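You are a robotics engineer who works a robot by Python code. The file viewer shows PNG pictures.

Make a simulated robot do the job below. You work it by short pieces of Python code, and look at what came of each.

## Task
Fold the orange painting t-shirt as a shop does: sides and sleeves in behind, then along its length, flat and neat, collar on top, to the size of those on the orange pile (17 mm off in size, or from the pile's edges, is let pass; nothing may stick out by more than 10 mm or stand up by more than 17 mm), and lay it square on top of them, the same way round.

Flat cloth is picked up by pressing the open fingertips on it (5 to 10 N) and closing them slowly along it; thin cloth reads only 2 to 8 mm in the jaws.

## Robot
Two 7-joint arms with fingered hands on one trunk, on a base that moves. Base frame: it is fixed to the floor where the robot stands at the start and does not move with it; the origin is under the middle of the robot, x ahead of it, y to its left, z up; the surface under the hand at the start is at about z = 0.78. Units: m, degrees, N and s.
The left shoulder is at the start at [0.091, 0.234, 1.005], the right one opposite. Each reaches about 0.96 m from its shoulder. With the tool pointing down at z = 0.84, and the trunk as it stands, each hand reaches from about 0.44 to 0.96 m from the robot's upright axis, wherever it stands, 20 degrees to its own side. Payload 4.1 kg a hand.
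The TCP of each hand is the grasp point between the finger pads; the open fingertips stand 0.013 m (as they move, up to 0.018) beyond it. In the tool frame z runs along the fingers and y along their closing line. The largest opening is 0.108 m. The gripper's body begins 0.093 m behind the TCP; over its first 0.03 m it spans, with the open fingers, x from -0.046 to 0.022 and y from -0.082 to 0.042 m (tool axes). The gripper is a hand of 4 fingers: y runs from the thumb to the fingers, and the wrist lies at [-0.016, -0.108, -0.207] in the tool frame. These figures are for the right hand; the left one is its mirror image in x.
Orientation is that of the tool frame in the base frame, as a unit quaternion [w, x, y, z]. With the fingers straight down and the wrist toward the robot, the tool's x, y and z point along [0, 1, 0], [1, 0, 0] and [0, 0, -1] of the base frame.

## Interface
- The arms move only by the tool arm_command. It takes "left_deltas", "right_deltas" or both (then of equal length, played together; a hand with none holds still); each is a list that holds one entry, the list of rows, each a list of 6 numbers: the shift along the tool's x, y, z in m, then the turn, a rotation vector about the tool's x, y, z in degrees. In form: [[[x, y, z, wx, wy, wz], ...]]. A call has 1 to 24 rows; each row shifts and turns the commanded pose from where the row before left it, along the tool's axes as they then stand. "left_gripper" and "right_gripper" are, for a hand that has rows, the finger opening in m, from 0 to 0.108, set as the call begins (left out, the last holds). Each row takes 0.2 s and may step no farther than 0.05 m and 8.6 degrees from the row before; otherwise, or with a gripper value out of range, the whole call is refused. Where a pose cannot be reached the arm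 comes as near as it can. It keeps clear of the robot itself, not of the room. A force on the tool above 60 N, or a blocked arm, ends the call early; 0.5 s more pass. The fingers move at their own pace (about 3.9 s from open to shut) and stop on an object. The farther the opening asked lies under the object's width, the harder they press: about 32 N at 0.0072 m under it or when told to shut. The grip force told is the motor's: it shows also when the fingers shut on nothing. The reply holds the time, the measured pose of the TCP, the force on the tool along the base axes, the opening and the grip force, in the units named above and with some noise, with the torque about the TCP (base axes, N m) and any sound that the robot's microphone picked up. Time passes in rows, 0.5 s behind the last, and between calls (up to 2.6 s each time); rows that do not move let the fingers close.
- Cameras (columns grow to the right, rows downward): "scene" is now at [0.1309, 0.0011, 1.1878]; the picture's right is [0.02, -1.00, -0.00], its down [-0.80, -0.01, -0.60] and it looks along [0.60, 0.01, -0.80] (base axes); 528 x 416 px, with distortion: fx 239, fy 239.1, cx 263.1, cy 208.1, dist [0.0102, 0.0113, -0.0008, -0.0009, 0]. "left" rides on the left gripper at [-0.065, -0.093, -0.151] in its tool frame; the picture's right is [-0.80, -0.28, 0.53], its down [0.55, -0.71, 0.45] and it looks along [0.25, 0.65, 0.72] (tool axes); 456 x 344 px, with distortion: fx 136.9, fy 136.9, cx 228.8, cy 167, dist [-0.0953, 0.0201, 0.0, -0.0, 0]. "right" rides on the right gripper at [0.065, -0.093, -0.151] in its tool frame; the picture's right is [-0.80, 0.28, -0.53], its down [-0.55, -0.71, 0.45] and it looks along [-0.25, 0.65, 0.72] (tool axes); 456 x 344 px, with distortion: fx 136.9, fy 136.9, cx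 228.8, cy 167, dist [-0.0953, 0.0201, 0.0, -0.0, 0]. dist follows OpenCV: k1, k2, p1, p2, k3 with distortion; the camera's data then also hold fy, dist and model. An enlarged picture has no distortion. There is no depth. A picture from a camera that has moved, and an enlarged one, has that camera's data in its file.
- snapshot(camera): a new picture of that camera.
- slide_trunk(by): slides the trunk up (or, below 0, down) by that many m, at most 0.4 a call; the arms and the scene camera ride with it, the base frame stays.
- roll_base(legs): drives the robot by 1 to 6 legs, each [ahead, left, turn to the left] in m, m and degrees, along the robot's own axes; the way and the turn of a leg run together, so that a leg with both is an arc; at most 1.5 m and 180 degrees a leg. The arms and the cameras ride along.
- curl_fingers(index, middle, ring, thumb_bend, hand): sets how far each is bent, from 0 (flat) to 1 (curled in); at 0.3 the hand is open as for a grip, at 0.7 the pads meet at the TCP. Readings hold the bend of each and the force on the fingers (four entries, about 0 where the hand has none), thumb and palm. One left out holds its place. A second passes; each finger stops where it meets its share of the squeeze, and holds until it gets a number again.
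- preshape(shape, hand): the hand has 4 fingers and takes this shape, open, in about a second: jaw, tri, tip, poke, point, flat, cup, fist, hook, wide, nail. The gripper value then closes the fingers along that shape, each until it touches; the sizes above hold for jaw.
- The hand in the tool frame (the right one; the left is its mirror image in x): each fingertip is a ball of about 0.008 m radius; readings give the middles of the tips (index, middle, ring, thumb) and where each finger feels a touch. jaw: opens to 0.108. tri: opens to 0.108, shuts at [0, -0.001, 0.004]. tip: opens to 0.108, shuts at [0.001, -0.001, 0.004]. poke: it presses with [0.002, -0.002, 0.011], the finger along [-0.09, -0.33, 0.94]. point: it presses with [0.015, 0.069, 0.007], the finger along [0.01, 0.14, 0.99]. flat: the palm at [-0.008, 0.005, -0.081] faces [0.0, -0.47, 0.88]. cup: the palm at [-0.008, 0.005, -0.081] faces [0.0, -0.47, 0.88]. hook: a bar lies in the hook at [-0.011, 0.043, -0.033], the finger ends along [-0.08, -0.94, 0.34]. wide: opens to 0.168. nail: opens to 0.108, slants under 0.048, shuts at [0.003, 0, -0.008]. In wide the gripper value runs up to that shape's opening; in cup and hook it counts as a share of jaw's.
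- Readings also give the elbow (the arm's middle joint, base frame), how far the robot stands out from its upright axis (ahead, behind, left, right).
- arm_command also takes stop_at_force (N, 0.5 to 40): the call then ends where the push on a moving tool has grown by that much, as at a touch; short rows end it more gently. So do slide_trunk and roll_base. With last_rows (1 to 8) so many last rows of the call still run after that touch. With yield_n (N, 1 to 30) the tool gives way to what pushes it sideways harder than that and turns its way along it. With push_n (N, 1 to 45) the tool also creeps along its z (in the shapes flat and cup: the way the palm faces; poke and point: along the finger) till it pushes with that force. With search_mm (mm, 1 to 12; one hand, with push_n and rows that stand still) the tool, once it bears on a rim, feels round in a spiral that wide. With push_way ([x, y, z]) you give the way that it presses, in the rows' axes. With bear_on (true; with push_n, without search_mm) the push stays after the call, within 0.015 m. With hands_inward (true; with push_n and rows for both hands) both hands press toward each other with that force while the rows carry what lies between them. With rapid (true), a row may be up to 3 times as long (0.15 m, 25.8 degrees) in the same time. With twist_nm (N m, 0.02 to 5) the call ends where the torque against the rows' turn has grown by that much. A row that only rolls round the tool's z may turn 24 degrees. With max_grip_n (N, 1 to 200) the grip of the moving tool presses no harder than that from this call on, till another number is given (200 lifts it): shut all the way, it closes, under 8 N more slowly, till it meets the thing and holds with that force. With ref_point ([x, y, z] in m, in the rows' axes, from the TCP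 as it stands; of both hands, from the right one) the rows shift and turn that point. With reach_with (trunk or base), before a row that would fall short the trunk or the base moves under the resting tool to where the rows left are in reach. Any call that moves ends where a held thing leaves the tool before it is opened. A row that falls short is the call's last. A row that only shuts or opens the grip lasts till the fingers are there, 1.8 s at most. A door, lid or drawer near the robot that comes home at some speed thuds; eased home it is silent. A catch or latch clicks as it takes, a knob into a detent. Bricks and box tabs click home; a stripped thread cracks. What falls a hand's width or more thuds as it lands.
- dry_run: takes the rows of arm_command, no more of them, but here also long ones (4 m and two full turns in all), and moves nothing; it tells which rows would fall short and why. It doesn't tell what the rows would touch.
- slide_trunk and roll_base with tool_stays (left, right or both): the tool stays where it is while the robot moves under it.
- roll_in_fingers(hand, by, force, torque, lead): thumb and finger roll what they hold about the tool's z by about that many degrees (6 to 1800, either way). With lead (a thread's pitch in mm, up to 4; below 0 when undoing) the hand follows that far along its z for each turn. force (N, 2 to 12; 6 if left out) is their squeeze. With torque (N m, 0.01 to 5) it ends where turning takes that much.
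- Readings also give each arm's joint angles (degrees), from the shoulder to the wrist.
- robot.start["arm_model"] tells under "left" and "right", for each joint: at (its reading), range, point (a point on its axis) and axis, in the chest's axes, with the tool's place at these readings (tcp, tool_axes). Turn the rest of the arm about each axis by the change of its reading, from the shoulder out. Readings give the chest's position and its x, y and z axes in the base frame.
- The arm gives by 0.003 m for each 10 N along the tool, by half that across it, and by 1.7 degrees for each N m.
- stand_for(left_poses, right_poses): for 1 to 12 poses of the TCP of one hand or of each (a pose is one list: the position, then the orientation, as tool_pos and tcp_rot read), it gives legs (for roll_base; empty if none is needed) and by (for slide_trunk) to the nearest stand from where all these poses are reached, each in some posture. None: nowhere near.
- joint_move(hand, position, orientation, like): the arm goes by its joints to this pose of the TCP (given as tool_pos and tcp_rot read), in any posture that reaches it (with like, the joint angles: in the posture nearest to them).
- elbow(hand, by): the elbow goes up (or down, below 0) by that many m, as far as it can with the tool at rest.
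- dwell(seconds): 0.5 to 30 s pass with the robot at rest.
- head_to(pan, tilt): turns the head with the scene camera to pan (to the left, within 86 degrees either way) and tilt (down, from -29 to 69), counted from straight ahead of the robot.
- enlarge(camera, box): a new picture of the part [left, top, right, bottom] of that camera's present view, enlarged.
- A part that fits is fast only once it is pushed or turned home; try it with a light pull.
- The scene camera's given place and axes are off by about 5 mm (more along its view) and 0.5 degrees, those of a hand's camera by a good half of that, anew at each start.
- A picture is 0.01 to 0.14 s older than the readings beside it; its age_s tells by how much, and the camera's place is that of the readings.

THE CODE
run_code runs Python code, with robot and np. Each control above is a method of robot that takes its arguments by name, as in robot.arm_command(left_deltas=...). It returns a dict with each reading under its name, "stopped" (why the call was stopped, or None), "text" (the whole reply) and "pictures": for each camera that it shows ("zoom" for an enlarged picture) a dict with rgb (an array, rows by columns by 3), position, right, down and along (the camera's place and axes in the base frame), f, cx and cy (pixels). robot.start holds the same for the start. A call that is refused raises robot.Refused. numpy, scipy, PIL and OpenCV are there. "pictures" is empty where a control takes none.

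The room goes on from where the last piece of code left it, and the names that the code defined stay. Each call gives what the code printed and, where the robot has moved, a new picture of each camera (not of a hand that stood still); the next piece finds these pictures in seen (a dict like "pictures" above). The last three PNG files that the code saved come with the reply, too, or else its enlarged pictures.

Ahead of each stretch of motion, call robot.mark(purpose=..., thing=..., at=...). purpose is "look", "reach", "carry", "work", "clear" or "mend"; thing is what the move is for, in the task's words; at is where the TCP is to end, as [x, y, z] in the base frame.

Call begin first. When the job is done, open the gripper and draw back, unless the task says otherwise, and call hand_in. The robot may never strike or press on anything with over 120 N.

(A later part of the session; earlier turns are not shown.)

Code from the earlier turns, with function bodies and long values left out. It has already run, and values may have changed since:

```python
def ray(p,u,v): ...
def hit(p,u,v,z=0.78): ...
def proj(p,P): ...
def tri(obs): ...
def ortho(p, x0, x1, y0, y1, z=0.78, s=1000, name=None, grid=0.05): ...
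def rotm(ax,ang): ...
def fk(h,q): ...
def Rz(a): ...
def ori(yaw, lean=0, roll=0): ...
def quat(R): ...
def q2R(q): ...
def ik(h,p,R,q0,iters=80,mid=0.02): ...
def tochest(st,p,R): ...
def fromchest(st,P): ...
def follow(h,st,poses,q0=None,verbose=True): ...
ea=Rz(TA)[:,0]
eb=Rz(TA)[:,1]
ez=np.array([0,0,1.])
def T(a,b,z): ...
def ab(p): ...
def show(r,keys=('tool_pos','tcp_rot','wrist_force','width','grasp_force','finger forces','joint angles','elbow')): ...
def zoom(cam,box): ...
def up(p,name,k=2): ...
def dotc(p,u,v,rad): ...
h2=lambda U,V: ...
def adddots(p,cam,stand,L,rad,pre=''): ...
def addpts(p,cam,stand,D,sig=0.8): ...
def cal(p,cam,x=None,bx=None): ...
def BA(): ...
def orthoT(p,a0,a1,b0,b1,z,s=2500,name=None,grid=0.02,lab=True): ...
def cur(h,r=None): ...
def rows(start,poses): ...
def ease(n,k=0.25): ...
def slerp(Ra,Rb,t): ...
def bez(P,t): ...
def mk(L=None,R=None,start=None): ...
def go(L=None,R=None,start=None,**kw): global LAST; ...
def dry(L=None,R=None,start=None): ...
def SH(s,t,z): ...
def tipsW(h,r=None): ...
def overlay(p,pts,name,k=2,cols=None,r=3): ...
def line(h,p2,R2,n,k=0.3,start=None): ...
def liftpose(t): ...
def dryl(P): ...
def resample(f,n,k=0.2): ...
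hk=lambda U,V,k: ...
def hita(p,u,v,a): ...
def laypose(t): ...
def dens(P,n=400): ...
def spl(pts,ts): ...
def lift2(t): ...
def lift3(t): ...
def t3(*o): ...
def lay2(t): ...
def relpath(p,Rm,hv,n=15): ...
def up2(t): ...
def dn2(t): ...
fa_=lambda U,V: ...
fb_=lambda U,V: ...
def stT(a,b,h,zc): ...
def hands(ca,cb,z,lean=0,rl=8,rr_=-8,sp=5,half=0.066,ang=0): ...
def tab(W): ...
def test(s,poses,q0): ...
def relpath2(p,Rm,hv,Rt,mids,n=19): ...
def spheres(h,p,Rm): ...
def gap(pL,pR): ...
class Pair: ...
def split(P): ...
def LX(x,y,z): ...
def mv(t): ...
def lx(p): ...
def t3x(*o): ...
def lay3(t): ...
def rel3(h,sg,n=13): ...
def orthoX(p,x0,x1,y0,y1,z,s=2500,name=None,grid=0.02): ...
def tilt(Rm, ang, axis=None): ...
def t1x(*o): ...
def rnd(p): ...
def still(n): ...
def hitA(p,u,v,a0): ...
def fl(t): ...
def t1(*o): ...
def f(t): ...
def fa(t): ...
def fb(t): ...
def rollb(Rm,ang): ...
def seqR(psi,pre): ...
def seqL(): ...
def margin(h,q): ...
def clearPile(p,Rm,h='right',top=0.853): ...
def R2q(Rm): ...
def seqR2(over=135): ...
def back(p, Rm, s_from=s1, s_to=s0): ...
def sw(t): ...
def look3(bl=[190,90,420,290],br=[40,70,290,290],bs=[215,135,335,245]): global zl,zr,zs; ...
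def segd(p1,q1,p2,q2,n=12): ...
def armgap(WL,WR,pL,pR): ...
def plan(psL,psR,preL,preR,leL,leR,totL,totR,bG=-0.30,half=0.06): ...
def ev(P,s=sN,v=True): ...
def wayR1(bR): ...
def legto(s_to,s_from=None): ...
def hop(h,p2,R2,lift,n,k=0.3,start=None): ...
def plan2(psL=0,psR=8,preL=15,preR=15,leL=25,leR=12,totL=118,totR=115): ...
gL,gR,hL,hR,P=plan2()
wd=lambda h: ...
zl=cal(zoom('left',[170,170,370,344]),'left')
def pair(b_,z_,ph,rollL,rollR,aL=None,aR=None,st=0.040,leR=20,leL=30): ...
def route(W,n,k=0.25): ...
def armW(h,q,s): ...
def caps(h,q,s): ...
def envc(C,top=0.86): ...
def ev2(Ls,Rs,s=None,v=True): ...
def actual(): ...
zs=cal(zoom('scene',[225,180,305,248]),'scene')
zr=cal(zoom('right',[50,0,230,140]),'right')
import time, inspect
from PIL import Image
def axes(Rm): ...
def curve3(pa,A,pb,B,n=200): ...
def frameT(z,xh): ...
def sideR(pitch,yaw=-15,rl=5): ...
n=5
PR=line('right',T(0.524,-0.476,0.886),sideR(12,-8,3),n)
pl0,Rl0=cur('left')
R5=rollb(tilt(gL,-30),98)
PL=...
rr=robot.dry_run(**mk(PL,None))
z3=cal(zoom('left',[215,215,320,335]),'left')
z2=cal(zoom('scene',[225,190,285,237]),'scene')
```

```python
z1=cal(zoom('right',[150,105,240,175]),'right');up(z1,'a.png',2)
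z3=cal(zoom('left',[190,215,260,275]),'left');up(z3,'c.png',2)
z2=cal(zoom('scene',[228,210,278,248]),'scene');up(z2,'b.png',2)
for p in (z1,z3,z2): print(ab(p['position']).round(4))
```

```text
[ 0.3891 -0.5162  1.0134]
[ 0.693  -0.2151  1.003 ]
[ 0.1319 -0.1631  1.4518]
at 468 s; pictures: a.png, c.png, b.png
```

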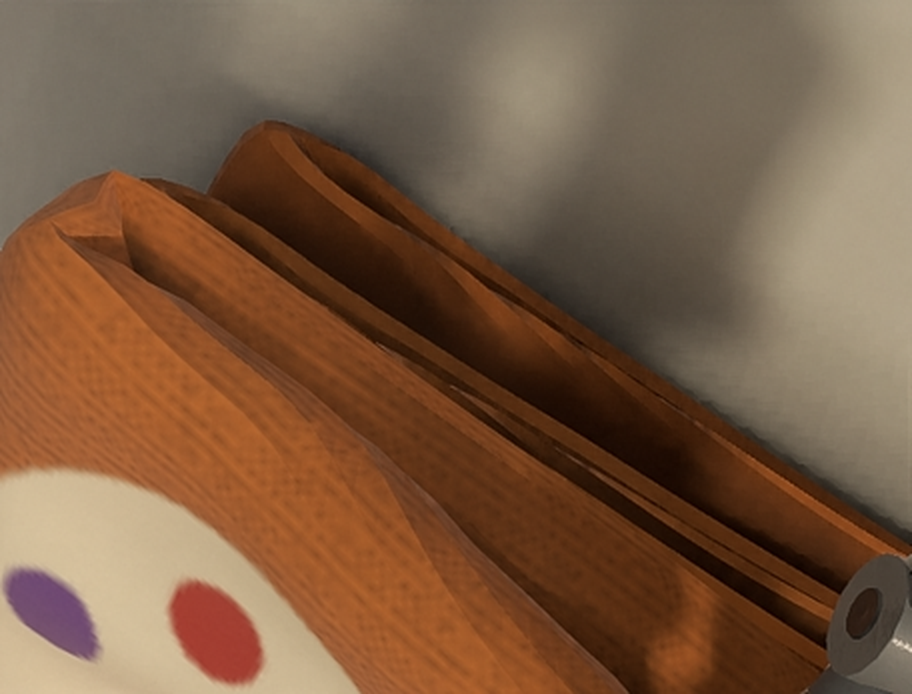

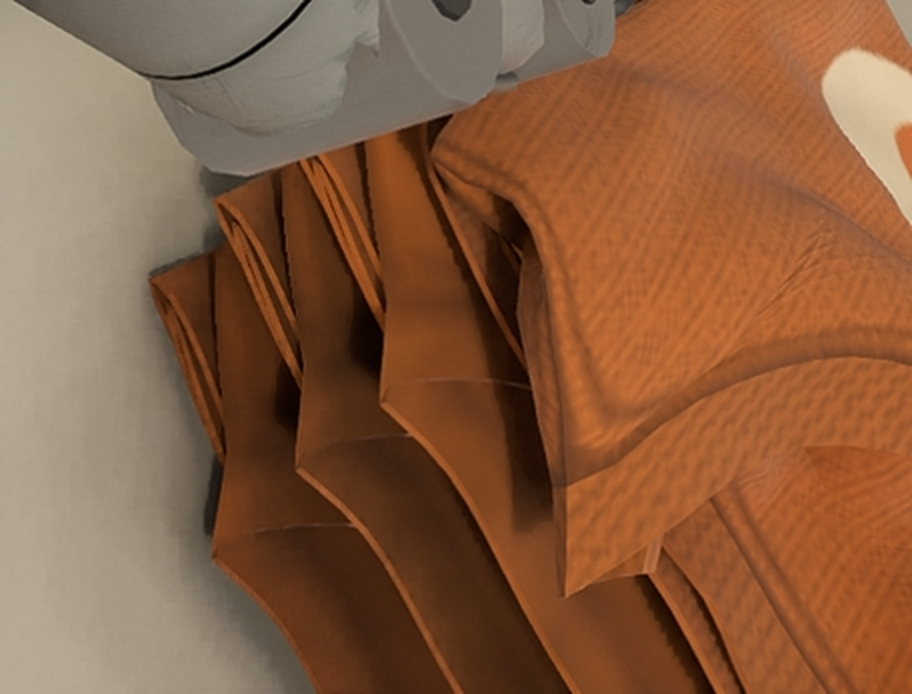

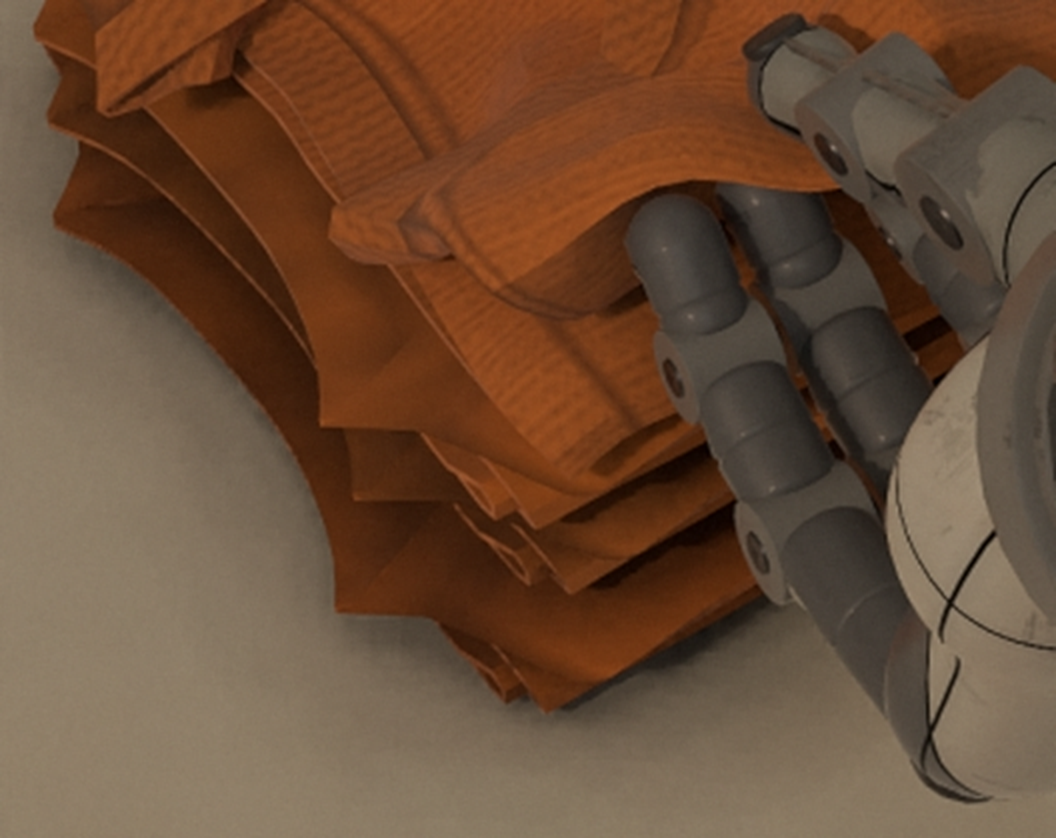

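```python
H=lambda p,u,v,z: ab(hit(p,*h2(u,v),z)).round(4)
print('near shoulder corners of pile (top,mid,bottom)',t3((z2,538,528),(zl,431,592)),t3((z2,572,594),(zl,403,600)),t3((z2,548,713),(zl,358,640)))
print('hem near corner',t3((z2,590,492),(zl,455,604)))
print('far hem corners of pile',H(z3,150,277,0.782),H(z3,217,200,0.803),H(z3,302,160,0.822))
print('bottom shirt near edge',[H(z1,u,v,0.781) for u,v in ((290,125),(400,195),(550,303),(700,408),(880,528))])
print('top shirt near edge',[H(z1,u,v,0.832) for u,v in ((160,180),(300,263),(450,357),(600,452),(820,590))])
print('my lower near edge',[H(z1,u,v,0.843) for u,v in ((115,172),(250,255),(450,392),(650,530),(820,650))])
print('my upper near edge',[H(z1,u,v,z) for u,v,z in ((60,235,0.865),(200,310,0.868),(370,445,0.875),(480,550,0.88),(620,680,0.882))])
print('bottom fold',H(z1,212,192,0.79),H(z1,262,122,0.787))
```

```text
near shoulder corners of pile (top,mid,bottom) (array([ 0.5273, -0.4232,  0.8376]), array([3.9, 3.9])) (array([ 0.5247, -0.4272,  0.8206]), array([4., 4.])) (array([ 0.5229, -0.4205,  0.7966]), array([3.9, 3.9]))
hem near corner (array([ 0.5213, -0.4274,  0.8446]), array([0.7, 0.7]))
far hem corners of pile [ 0.7002 -0.4362  0.782 ] [ 0.7036 -0.438   0.803 ] [ 0.6998 -0.4404  0.822 ]
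bottom shirt near edge [array([ 0.5207, -0.6145,  0.781 ]), array([ 0.5212, -0.5905,  0.781 ]), array([ 0.5245, -0.5557,  0.781 ]), array([ 0.5273, -0.5193,  0.781 ]), array([ 0.5296, -0.474 ,  0.781 ])]
top shirt near edge [array([ 0.5126, -0.6101,  0.832 ]), array([ 0.5125, -0.5855,  0.832 ]), array([ 0.5133, -0.5581,  0.832 ]), array([ 0.5144, -0.5294,  0.832 ]), array([ 0.5157, -0.4853,  0.832 ])]
my lower near edge [array([ 0.508 , -0.6112,  0.843 ]), array([ 0.5085, -0.5888,  0.843 ]), array([ 0.5115, -0.5535,  0.843 ]), array([ 0.515 , -0.5157,  0.843 ]), array([ 0.5186, -0.4811,  0.843 ])]
my upper near edge [array([ 0.5063, -0.6046,  0.865 ]), array([ 0.503 , -0.5826,  0.868 ]), array([ 0.5027, -0.5534,  0.875 ]), array([ 0.5048, -0.5338,  0.88  ]), array([ 0.5109, -0.5089,  0.882 ])]
bottom fold [ 0.5373 -0.6216  0.79  ] [ 0.5199 -0.6171  0.787 ]
at 468 s; pictures: none, as the robot has not moved
```

```python
PR=line('right',T(0.525,-0.474,0.873),sideR(18,10,0),5)
ev2([cur('left')]*len(PR),PR);rr=robot.dry_run(**mk(None,PR));print(rr['text'])
```

```text
l [ 0.717 -0.385  0.926] e0.000 m58 arm tb 0.095 pl 0.186 wl 0.063 hand 0.095 | r [ 0.524 -0.475  0.885] e0.000 m30 arm tb 0.157 pl 0.148 wl 0.053 hand 0.079 | gap 0.157
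l [ 0.717 -0.385  0.926] e0.000 m57 arm tb 0.105 pl 0.186 wl 0.063 hand 0.095 | r [ 0.524 -0.475  0.881] e0.000 m30 arm tb 0.162 pl 0.148 wl 0.047 hand 0.079 | gap 0.158
l [ 0.717 -0.385  0.926] e0.000 m57 arm tb 0.107 pl 0.186 wl 0.063 hand 0.095 | r [ 0.525 -0.474  0.878] e0.000 m31 arm tb 0.167 pl 0.147 wl 0.042 hand 0.077 | gap 0.159
l [ 0.717 -0.385  0.926] e0.000 m56 arm tb 0.107 pl 0.186 wl 0.063 hand 0.095 | r [ 0.525 -0.474  0.874] e0.000 m32 arm tb 0.172 pl 0.145 wl 0.039 hand 0.076 | gap 0.161
l [ 0.717 -0.385  0.926] e0.000 m56 arm tb 0.107 pl 0.186 wl 0.063 hand 0.095 | r [ 0.525 -0.474  0.873] e0.000 m32 arm tb 0.173 pl 0.145 wl 0.038 hand 0.075 | gap 0.161
every row is in reach
right fingertips at the last pose, as now bent (base frame): [[0.453, -0.555, 0.87], [0.453, -0.536, 0.868], [0.449, -0.519, 0.873], [0.459, -0.546, 0.884]]
at 468 s; pictures: scene
```

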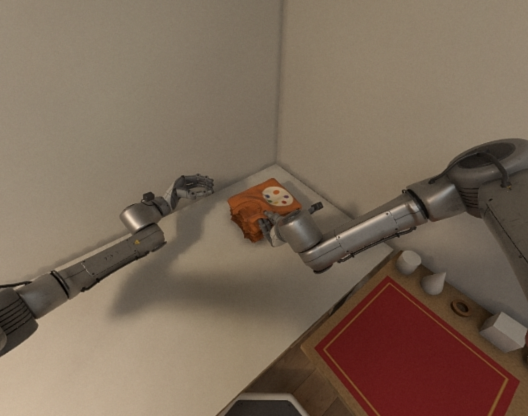

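```python
zw=cal(zoom('scene',[255,140,435,282]),'scene');up(zw,'a.png',2)
orthoT(zw,0.15,0.88,-0.85,-0.35,0.78,1300,'o.png',0.05)
```

```text
at 468 s; pictures: a.png, o.png
```

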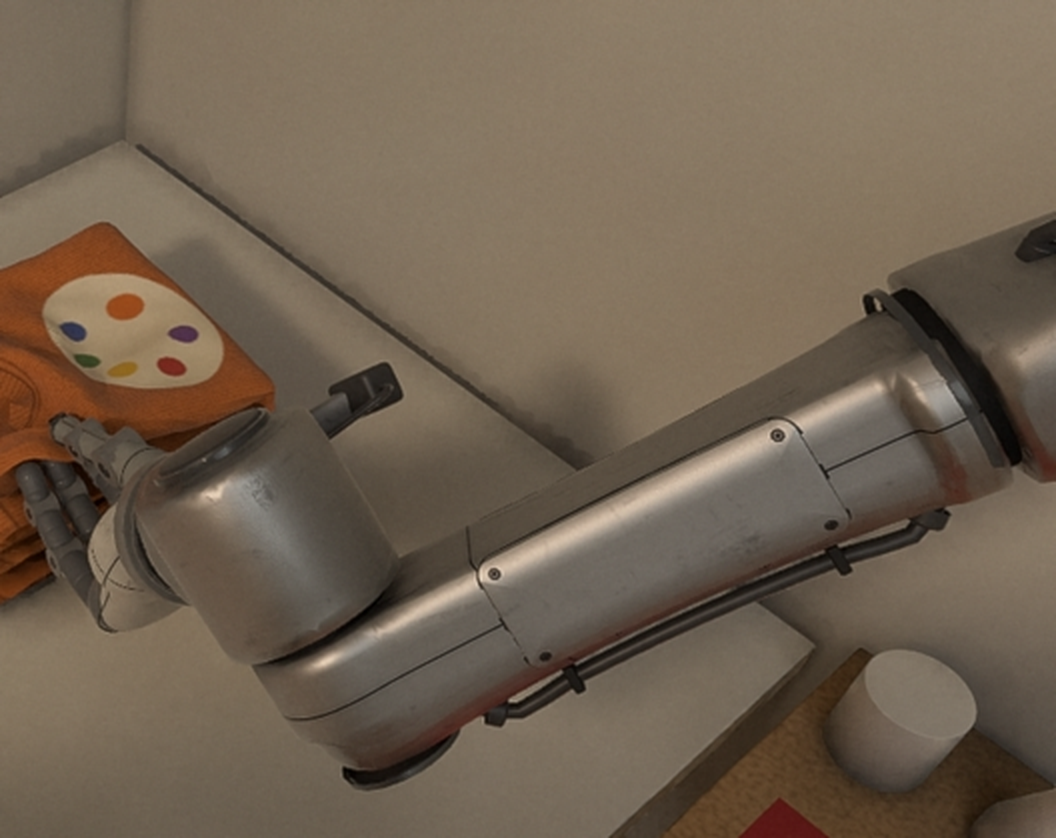

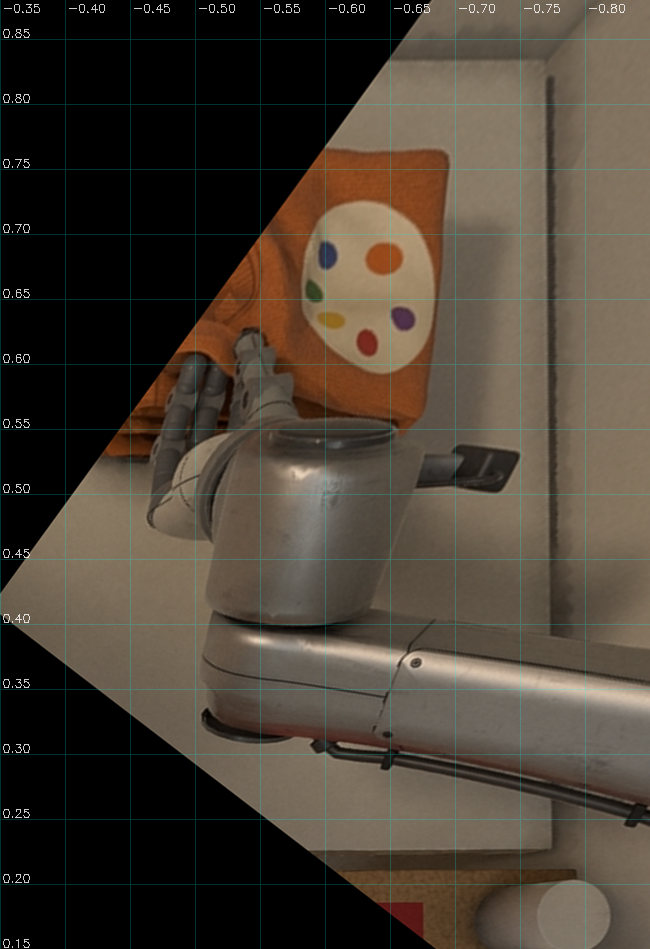

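```python
robot.mark(purpose="work",thing="orange painting t-shirt",at=[float(x) for x in PR[-1][0]])
r=go(None,PR);actual()
look3(bl=[200,200,330,330],br=[110,90,280,280],bs=[220,165,320,245])
```

```text
t 469.5 stopped None base [0.014, -0.0807, -46.2] chest [0.018, -0.0819, 1.2402]
left {'tool_pos': [0.6525, -0.486, 0.9253], 'tcp_rot': [0.326, 0.68, 0.325, -0.57], 'wrist_force': [-0.6, -3.0, 1.9], 'width': 0.0246, 'grasp_force': 0.1, 'finger forces': [0.0, 0.0, 0.1, 0.0, 0.0, 0.1], 'joint angles': [29.7, 44.3, -49.1, 80.2, 19.9, 14.7, 114.3], 'elbow': [0.543, 0.051, 1.006]}
right {'tool_pos': [0.4502, -0.5458, 0.8733], 'tcp_rot': [-0.422, 0.58, -0.565, 0.407], 'wrist_force': [-4.3, 2.7, 2.3], 'width': 0.0, 'grasp_force': 10.8, 'finger forces': [0.1, 0.0, 0.0, 0.0, 0.1, 0.1], 'joint angles': [82.3, 43.0, -117.7, 109.5, 19.8, -29.0, -95.8], 'elbow': [0.041, -0.667, 1.24]}
  >> right joints allow a turn about the tool's z of: [280.0, -160.0]
right off mm [ 0.1 -0.2  0.3] deg [0.3 0.2 0.1]
left table 0.064 pile 0.183 wall 0.064 tcp [ 0.7165 -0.3855  0.9253]
right table 0.172 pile 0.146 wall 0.047 tcp [ 0.5251 -0.4742  0.8733]
at 469 s; pictures: scene, right, zl.png, zr.png, zs.png
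```

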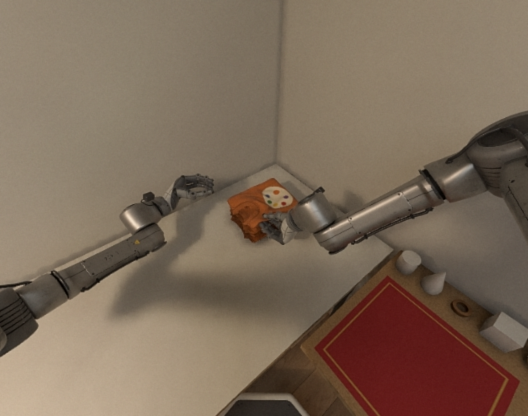

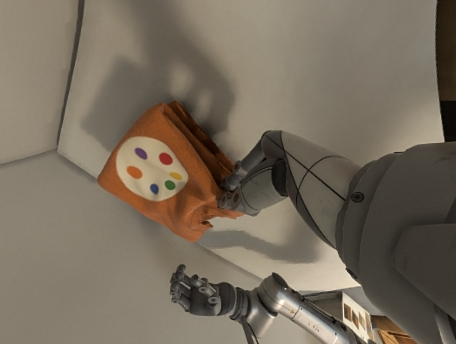

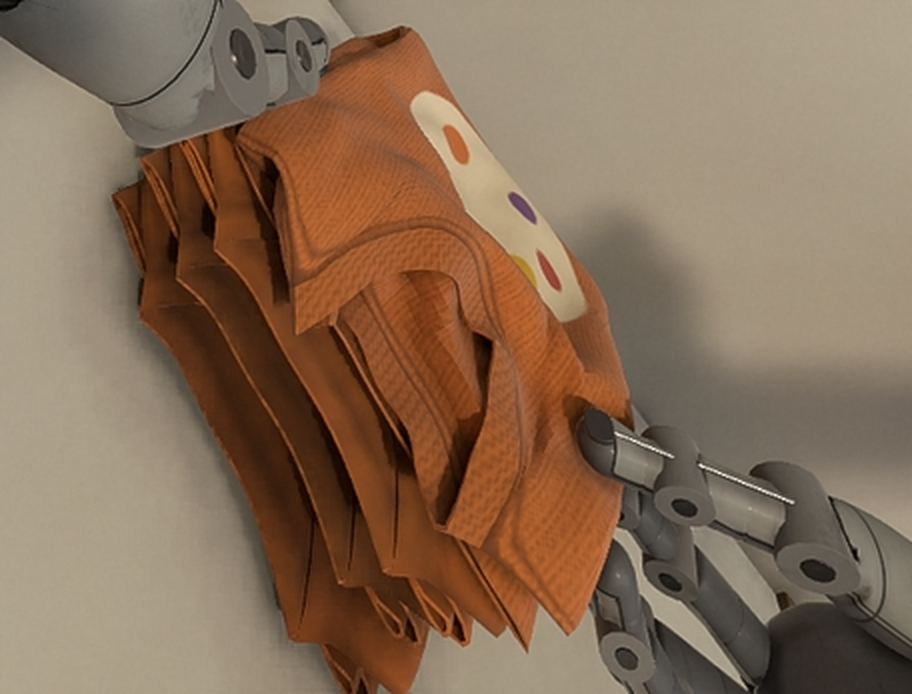

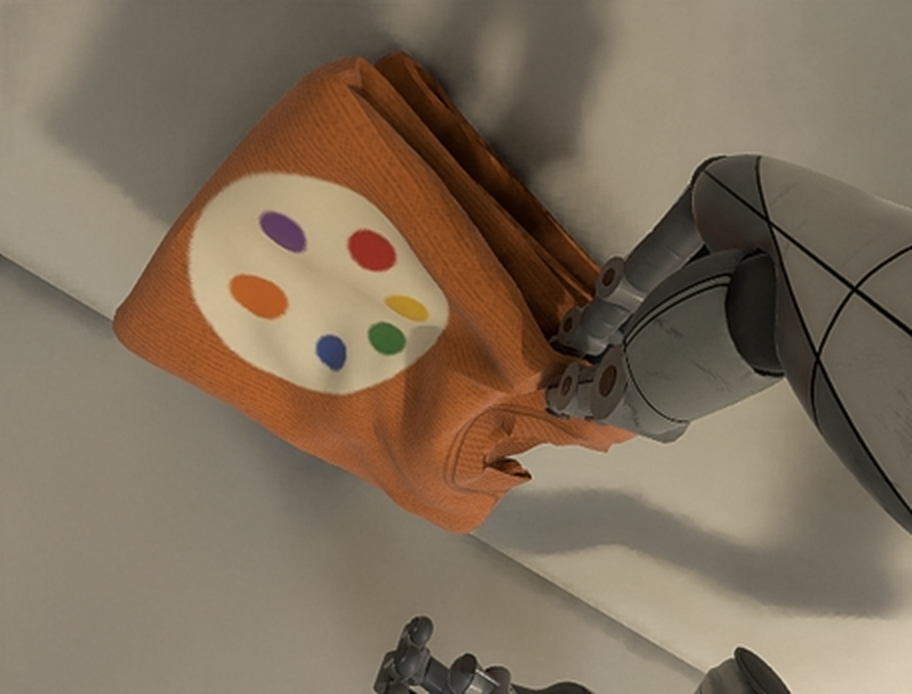

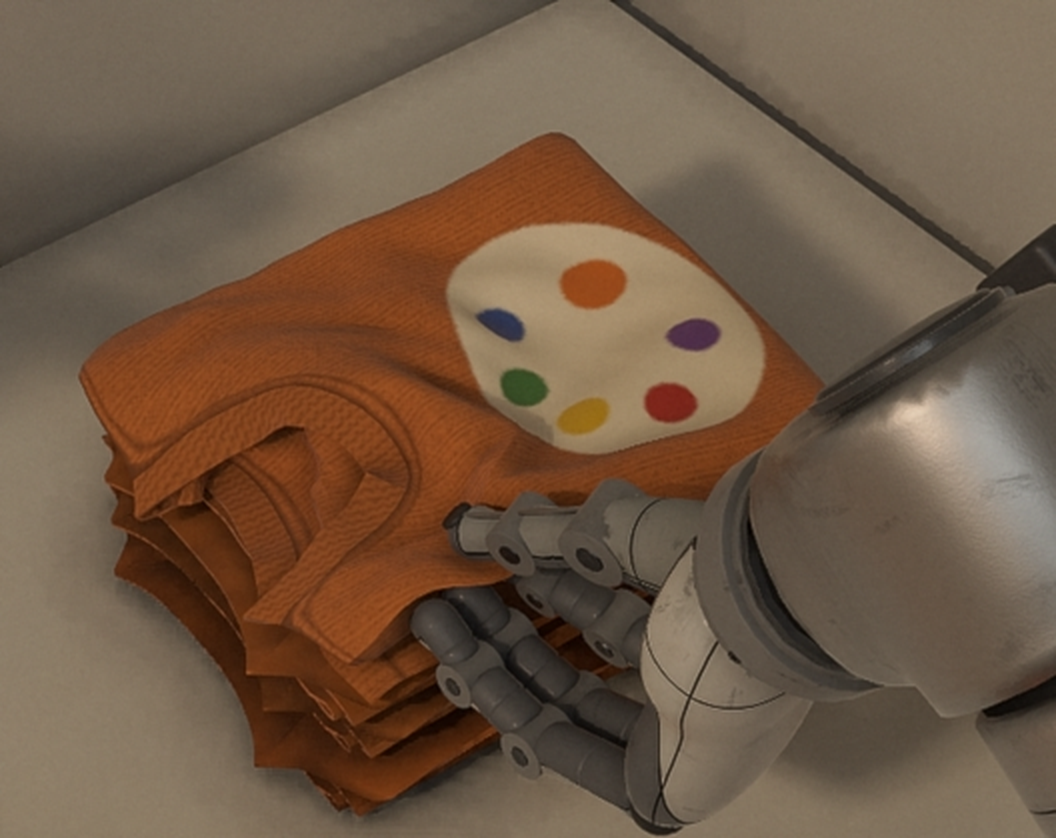

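```python
print('near shoulder',t3((zs,349,660),(zl,570,634)))
print('near collar tip',t3((zs,246,620),(zl,445,530)))
print('far collar tip',t3((zs,136,515),(zl,296,333)))
print('collar front seam',t3((zs,395,425),(zl,480,262)),t3((zs,395,425),(zr,450,460)))
print('collar kink',t3((zs,366,475),(zl,477,335)),t3((zs,305,430),(zl,455,280)))
print('pile near corner',t3((zs,355,722),(zl,497,637)),t3((zs,378,700),(zl,529,651)))
for nm,a_,b_ in (('orange',(593,283),(259,297)),('purple',(694,334),(283,231)),('red',(671,402),(372,250)),('blue',(501,324),(331,352)),('green',(524,387),(386,339)),('yellow',(583,415),(407,308))): print(nm,t3((zs,*a_),(zr,*b_)))
print(np.array([ab(x) for x in tipsW('right')]).round(3).tolist())
```

```text
near shoulder (array([ 0.5279, -0.421 ,  0.8642]), array([0.3, 0.3]))
near collar tip (array([ 0.5673, -0.4099,  0.8546]), array([0.4, 0.4]))
far collar tip (array([ 0.6302, -0.4085,  0.8479]), array([0.3, 0.3]))
collar front seam (array([ 0.5912, -0.4855,  0.8769]), array([2.4, 2.4])) (array([ 0.5856, -0.4805,  0.8913]), array([7., 7.]))
collar kink (array([ 0.581 , -0.466 ,  0.8704]), array([0.6, 0.6])) (array([ 0.6022, -0.4579,  0.8796]), array([0., 0.]))
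pile near corner (array([ 0.5278, -0.4233,  0.8371]), array([3., 3.])) (array([ 0.5226, -0.4271,  0.8451]), array([0.5, 0.5]))
orange (array([ 0.6098, -0.5833,  0.8677]), array([0.6, 0.6]))
purple (array([ 0.5652, -0.5898,  0.8733]), array([0.5, 0.5]))
red (array([ 0.5462, -0.5632,  0.8727]), array([0.5, 0.5]))
blue (array([ 0.6141, -0.5465,  0.8666]), array([0.7, 0.7]))
green (array([ 0.5863, -0.5342,  0.8662]), array([0.9, 0.9]))
yellow (array([ 0.5611, -0.5386,  0.87  ]), array([0.5, 0.5]))
[[0.529, -0.482, 0.871], [0.527, -0.464, 0.867], [0.521, -0.447, 0.873], [0.534, -0.473, 0.884]]
at 469 s; pictures: none, as the robot has not moved
```

```python
p0,R0=cur('right')
PR=[(p0+ez*0.002,R0),(p0+ez*0.003,R0)]+[(bez([p0+ez*0.003,T(0.50,-0.476,0.874),T(0.475,-0.476,0.874),T(0.462,-0.474,0.888)],t),slerp(R0,sideR(24,0,0),t)) for t in ease(8,0.3)]
ev2([cur('left')]*len(PR),PR);rr=robot.dry_run(**mk(None,PR));print(rr['text'])
if 'every row is in reach' in rr['text']:
    robot.mark(purpose="clear",thing="orange painting t-shirt",at=[float(x) for x in PR[-1][0]])
    r=go(None,PR,right_gripper=0.018);actual()
    look3(bl=[200,200,330,330],br=[100,90,250,250],bs=[220,165,320,245])
```

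```text
l [ 0.716 -0.385  0.925] e0.000 m58 arm tb 0.095 pl 0.185 wl 0.063 hand 0.095 | r [ 0.525 -0.474  0.875] e0.000 m32 arm tb 0.176 pl 0.146 wl 0.039 hand 0.077 | gap 0.160
l [ 0.716 -0.385  0.925] e0.000 m57 arm tb 0.104 pl 0.185 wl 0.063 hand 0.095 | r [ 0.525 -0.474  0.876] e0.000 m32 arm tb 0.178 pl 0.147 wl 0.038 hand 0.077 | gap 0.160
l [ 0.716 -0.385  0.925] e0.000 m57 arm tb 0.106 pl 0.185 wl 0.063 hand 0.095 | r [ 0.522 -0.474  0.876] e0.000 m31 arm tb 0.178 pl 0.149 wl 0.037 hand 0.079 | gap 0.162
l [ 0.716 -0.385  0.925] e0.000 m57 arm tb 0.107 pl 0.185 wl 0.063 hand 0.095 | r [ 0.514 -0.475  0.875] e0.000 m30 arm tb 0.180 pl 0.154 wl 0.035 hand 0.085 | gap 0.170
l [ 0.716 -0.385  0.925] e0.000 m57 arm tb 0.107 pl 0.185 wl 0.063 hand 0.095 | r [ 0.501 -0.475  0.875] e0.000 m28 arm tb 0.184 pl 0.163 wl 0.033 hand 0.095 | gap 0.182
l [ 0.716 -0.385  0.925] e0.000 m57 arm tb 0.107 pl 0.185 wl 0.063 hand 0.095 | r [ 0.489 -0.476  0.876] e0.000 m25 arm tb 0.188 pl 0.172 wl 0.031 hand 0.105 | gap 0.192
l [ 0.716 -0.385  0.925] e0.000 m57 arm tb 0.107 pl 0.185 wl 0.063 hand 0.095 | r [ 0.478 -0.475  0.878] e0.000 m23 arm tb 0.192 pl 0.181 wl 0.030 hand 0.115 | gap 0.202
l [ 0.716 -0.385  0.925] e0.000 m57 arm tb 0.107 pl 0.185 wl 0.063 hand 0.095 | r [ 0.468 -0.475  0.883] e0.000 m21 arm tb 0.199 pl 0.191 wl 0.029 hand 0.125 | gap 0.209
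l [ 0.716 -0.385  0.925] e0.000 m57 arm tb 0.107 pl 0.185 wl 0.063 hand 0.095 | r [ 0.463 -0.474  0.887] e0.000 m20 arm tb 0.204 pl 0.197 wl 0.028 hand 0.131 | gap 0.213
l [ 0.716 -0.385  0.925] e0.000 m57 arm tb 0.107 pl 0.185 wl 0.063 hand 0.095 | r [ 0.462 -0.474  0.888] e0.000 m19 arm tb 0.206 pl 0.199 wl 0.028 hand 0.133 | gap 0.214
every row is in reach
right fingertips at the last pose, as now bent (base frame): [[0.389, -0.546, 0.884], [0.392, -0.527, 0.882], [0.392, -0.51, 0.888], [0.397, -0.538, 0.897]]
t 472.0 stopped None base [0.014, -0.0807, -46.2] chest [0.0179, -0.0819, 1.2402]
left {'tool_pos': [0.6526, -0.4861, 0.9253], 'tcp_rot': [0.326, 0.68, 0.325, -0.57], 'wrist_force': [-1.9, -2.7, 2.2], 'width': 0.0246, 'grasp_force': 0.1, 'finger forces': [0.1, 0.0, 0.0, 0.0, 0.0, 0.1], 'joint angles': [29.7, 44.3, -49.1, 80.2, 19.9, 14.7, 114.3], 'elbow': [0.543, 0.051, 1.006]}
right {'tool_pos': [0.388, -0.5362, 0.8874], 'tcp_rot': [0.356, -0.549, 0.634, -0.412], 'wrist_force': [-4.1, 3.1, 1.3], 'width': 0.0206, 'grasp_force': 0.1, 'finger forces': [0.1, 0.1, 0.0, 0.0, 0.0, 0.1], 'joint angles': [85.4, 46.5, -119.6, 122.9, 24.1, -42.9, -88.1], 'elbow': [0.026, -0.672, 1.267]}
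  >> right joints allow a turn about the tool's z of: [300.0, -140.0]
right off mm [ 0.2  0.2 -0.6] deg [-0.1  0.   0.1]
left table 0.064 pile 0.183 wall 0.064 tcp [ 0.7166 -0.3856  0.9253]
right table 0.206 pile 0.198 wall 0.040 tcp [ 0.4622 -0.4738  0.8874]
at 472 s; pictures: scene, right, zl.png, zr.png, zs.png
```

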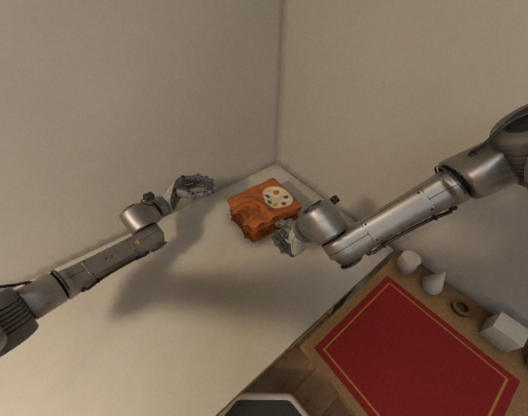

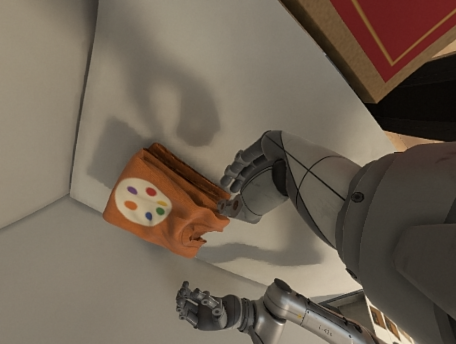

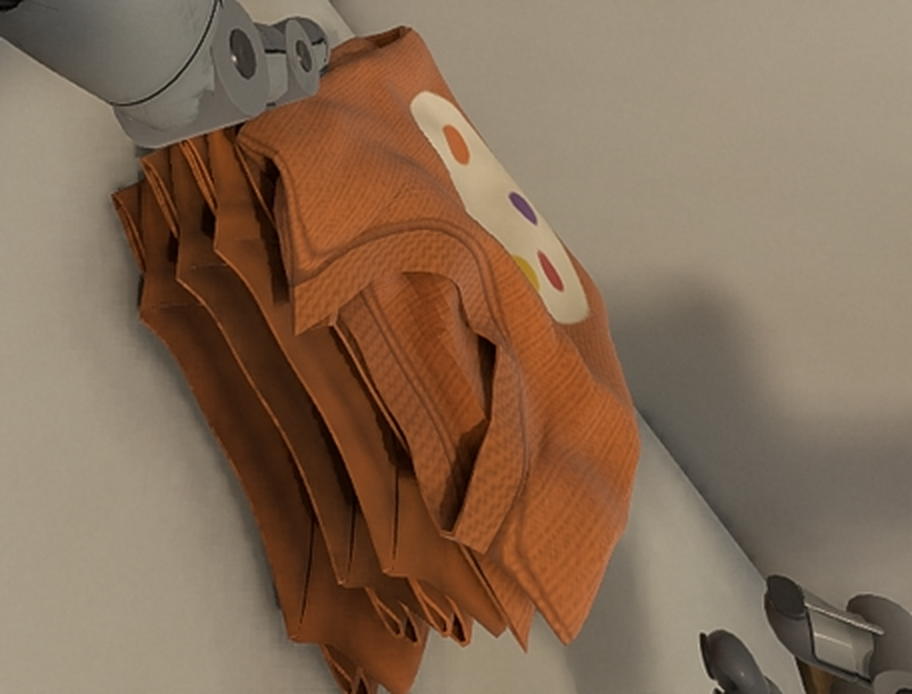

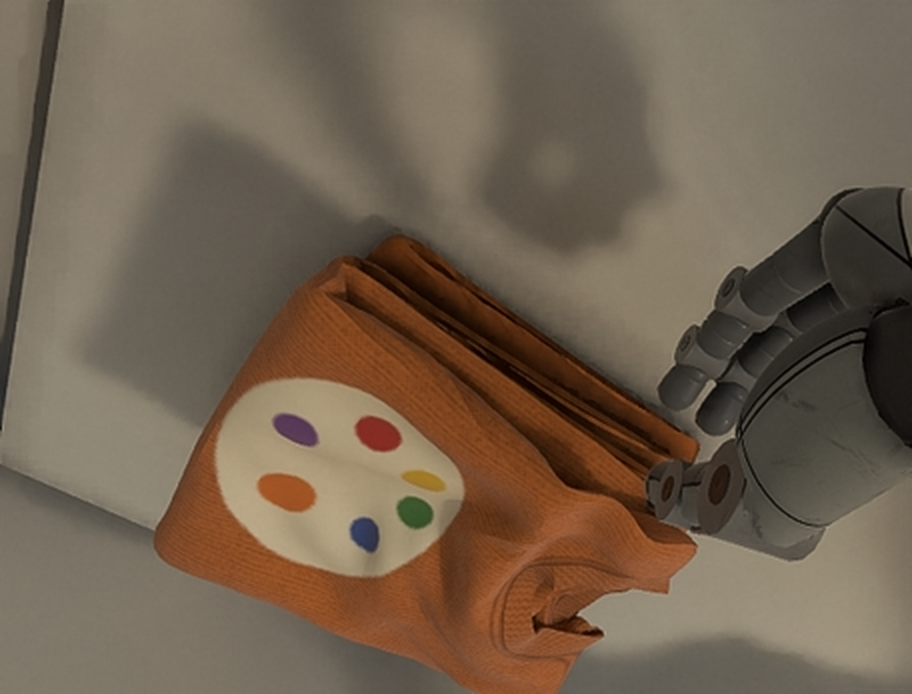

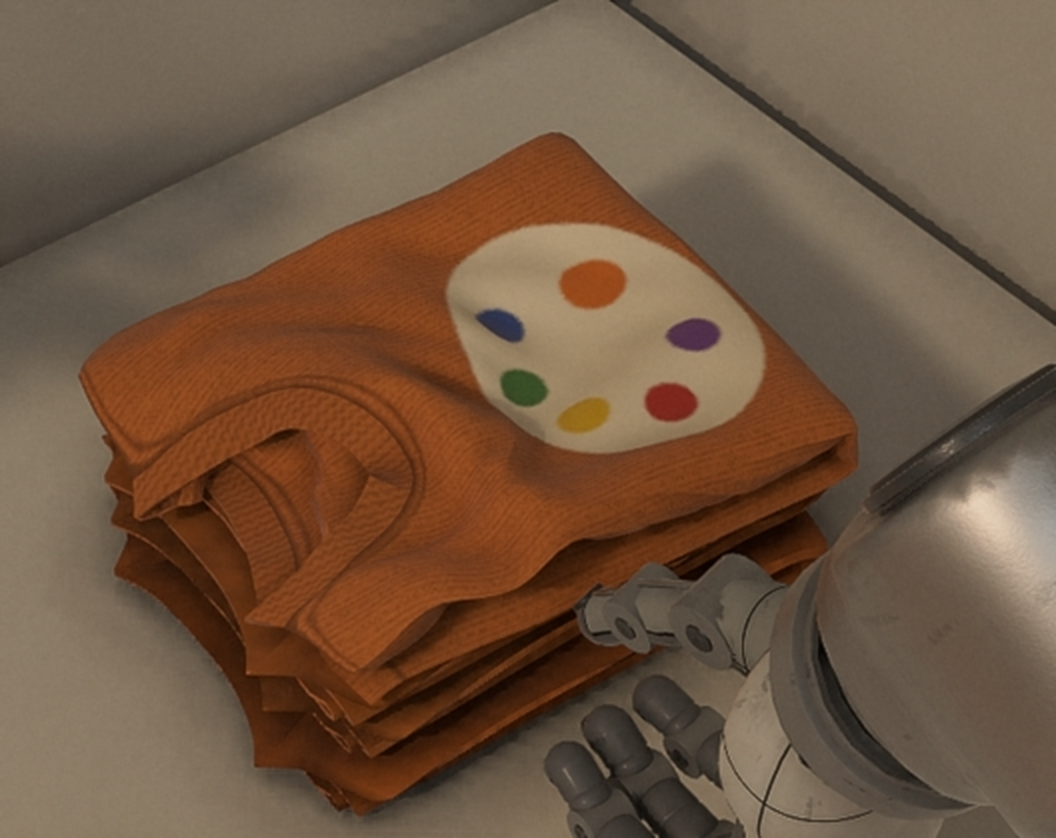

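```python
import cv2
from scipy import ndimage as ndi
def tiles(cam,box,nx,ny,ov=6):
    l,t,r_,b_=box;out=[]
    for i in range(nx):
        for j in range(ny):
            out.append(cal(zoom(cam,[l+(r_-l)*i/nx-ov,t+(b_-t)*j/ny-ov,l+(r_-l)*(i+1)/nx+ov,t+(b_-t)*(j+1)/ny+ov]),cam))
    return out
def samp(ps,Pw):
    acc=np.zeros((len(Pw),3));w=np.zeros(len(Pw))
    for p in ps:
        uv=proj(p,Pw);h_,w_=p['rgb'].shape[:2]
        m=np.minimum(np.minimum(uv[:,0],w_-1-uv[:,0]),np.minimum(uv[:,1],h_-1-uv[:,1])).clip(0,20)
        for c in range(3): acc[:,c]+=m*ndi.map_coordinates(p['rgb'][...,c].astype(float),[uv[:,1],uv[:,0]],order=1,mode='nearest')
        w+=m
    return acc/np.maximum(w,1e-9)[:,None]
TS=tiles('scene',[226,176,304,238],1,1,3);TR=tiles('right',[100,140,235,262],2,2);TL=tiles('left',[225,203,310,322],1,2)
print([p['rgb'].shape for p in TS+TR+TL],[round(p['f']) for p in TS+TR+TL])
A=np.arange(0.715,0.495,-0.0004);B=np.arange(-0.395,-0.645,-0.0004)
AA,BB=np.meshgrid(A,B,indexing='ij')
def plane(ps,z):
    Pw=AA.reshape(-1,1)*ea+BB.reshape(-1,1)*eb+np.reshape(z,(-1,1))*ez
    return samp(ps,Pw).reshape(*AA.shape,3)
ims=[plane(x,0.872) for x in (TS,TR,TL)]
for n_,im in zip('srl',ims): Image.fromarray((im*1.4).clip(0,255).astype(np.uint8)).resize((1000,880),Image.LANCZOS).save(f'p_{n_}.png')
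```

```text
[(419, 528, 3), (347, 456, 3), (347, 456, 3), (347, 456, 3), (347, 456, 3), (347, 456, 3), (347, 456, 3)] [1472, 593, 560, 631, 589, 592, 534]
at 472 s; pictures: p_s.png, p_r.png, p_l.png
```

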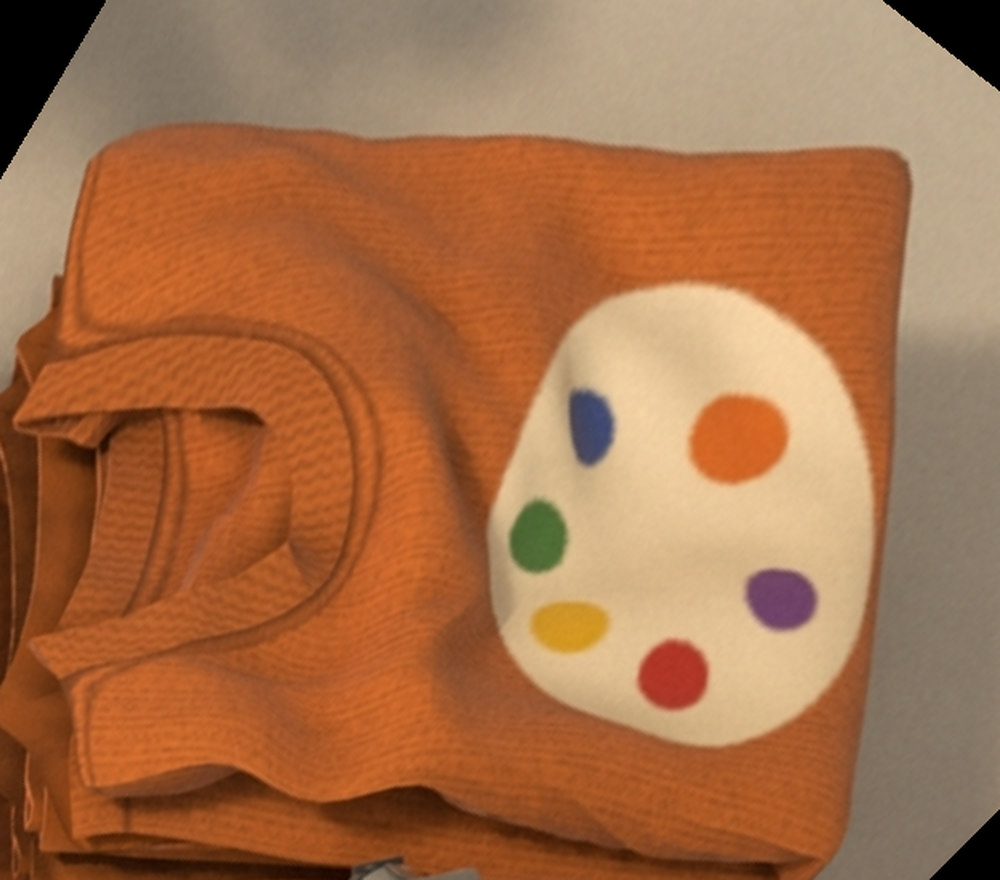

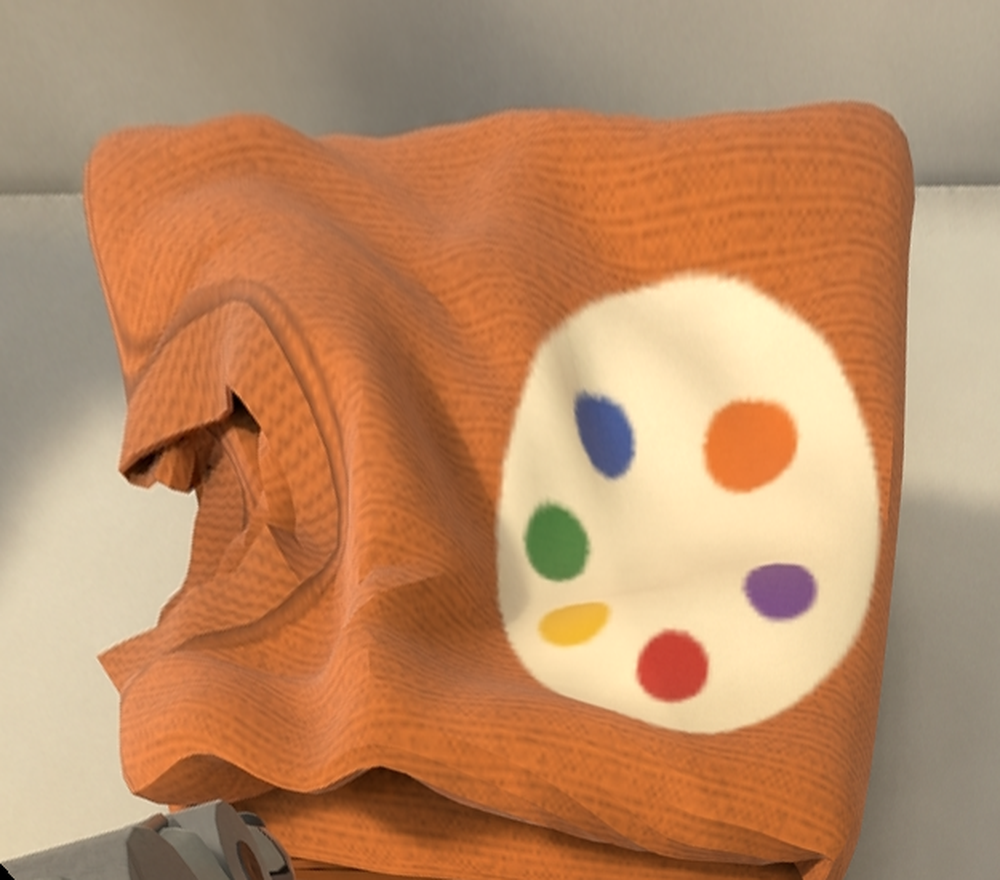

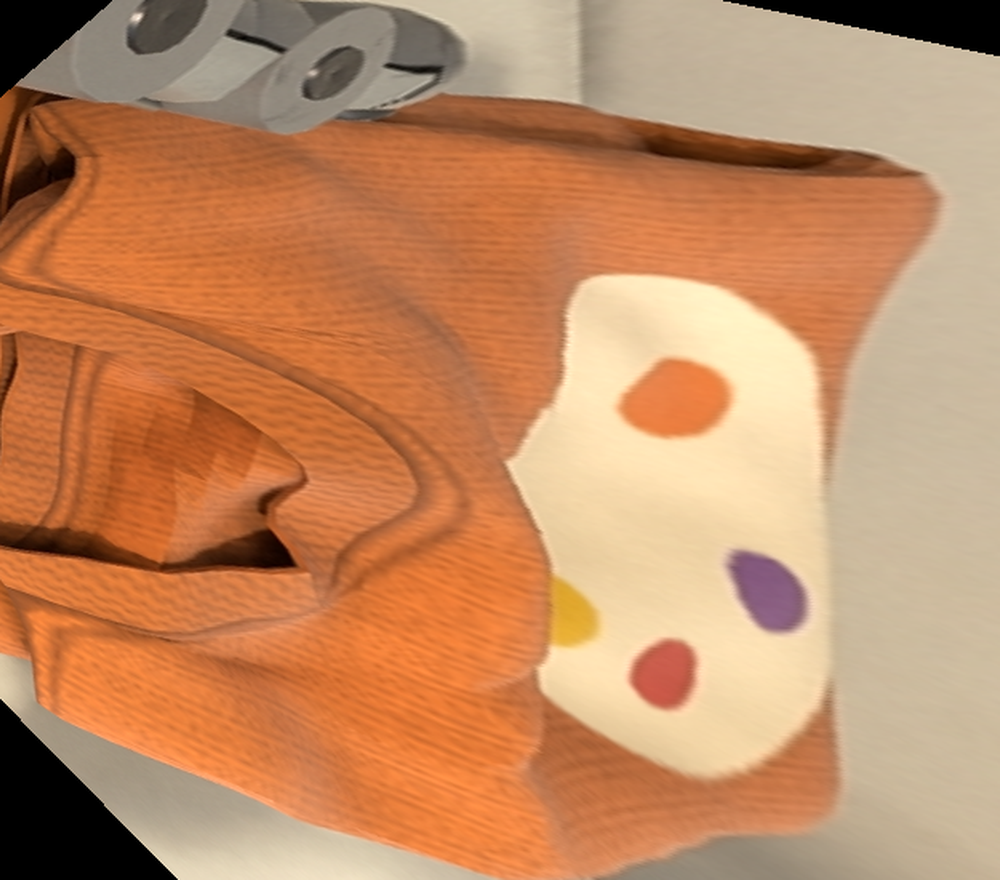

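```python
def hp(im):
    g=np.log(im.mean(2)+5);g=ndi.gaussian_filter(g,1.0)-ndi.gaussian_filter(g,7);return g/np.sqrt(ndi.gaussian_filter(g*g,8)+1e-5)
def sweep(sets,Z,pairs):
    C=[]
    for z in Z:
        g=[hp(plane(x,z)) for x in sets]
        C.append([ndi.gaussian_filter(g[i]*g[j],8)[::4,::4] for i,j in pairs])
    return np.array(C)
def sgm(cost,p1=0.04,p2=0.8):
    tot=np.zeros_like(cost);D=cost.shape[0];pen=np.minimum(p1*np.abs(np.arange(D)[:,None]-np.arange(D)[None,:])**1.5,p2)
    for ax in(1,2):
        for sg in(1,-1):
            c=np.moveaxis(cost,ax,0)[::sg];L=np.empty_like(c);L[0]=c[0]
            for k in range(1,len(c)):
                m=(L[k-1][None,:,:]+pen[:,:,None]).min(1);L[k]=c[k]+m-m.min(0)
            tot+=np.moveaxis(L[::sg],0,ax)
    return tot
t0=time.time();Z=np.arange(0.845,0.9,0.001)
C=sweep((TS,TR,TL),Z,((0,1),(0,2),(1,2)));print(time.time()-t0)
def hmap(C,w,name):
    cost=-(C*np.array(w)[None,:,None,None]).sum(1);Hm=Z[sgm(cost).argmin(0)]
    Hm=ndi.median_filter(Hm,3)
    col=cv2.applyColorMap(((Hm-0.845)/0.055*255).clip(0,255).astype(np.uint8),cv2.COLORMAP_TURBO)[...,::-1]
    col=cv2.resize(col,(1000,880),interpolation=cv2.INTER_NEAREST).copy()
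    for i in range(8,Hm.shape[0],9):
        for j in range(5,Hm.shape[1],9): cv2.putText(col,'%d'%round(1000*(Hm[i,j]-0.8)),(int(j*6.4)-8,int(i*6.4)+5),0,0.5,(0,0,0),1)
    Image.fromarray(col).save(name);return Hm
Hm=hmap(C,(1,0.7,0.3),'h.png')
Hf=cv2.resize(ndi.gaussian_filter(Hm,1),AA.shape[::-1])
for n_,x in zip('sr',(TS,TR)): Image.fromarray((plane(x,Hf.ravel())*1.4).clip(0,255).astype(np.uint8)).resize((1000,880),Image.LANCZOS).save(f'p_{n_}.png')
```

```text
41.666425704956055
at 472 s; pictures: h.png, p_s.png, p_r.png
```

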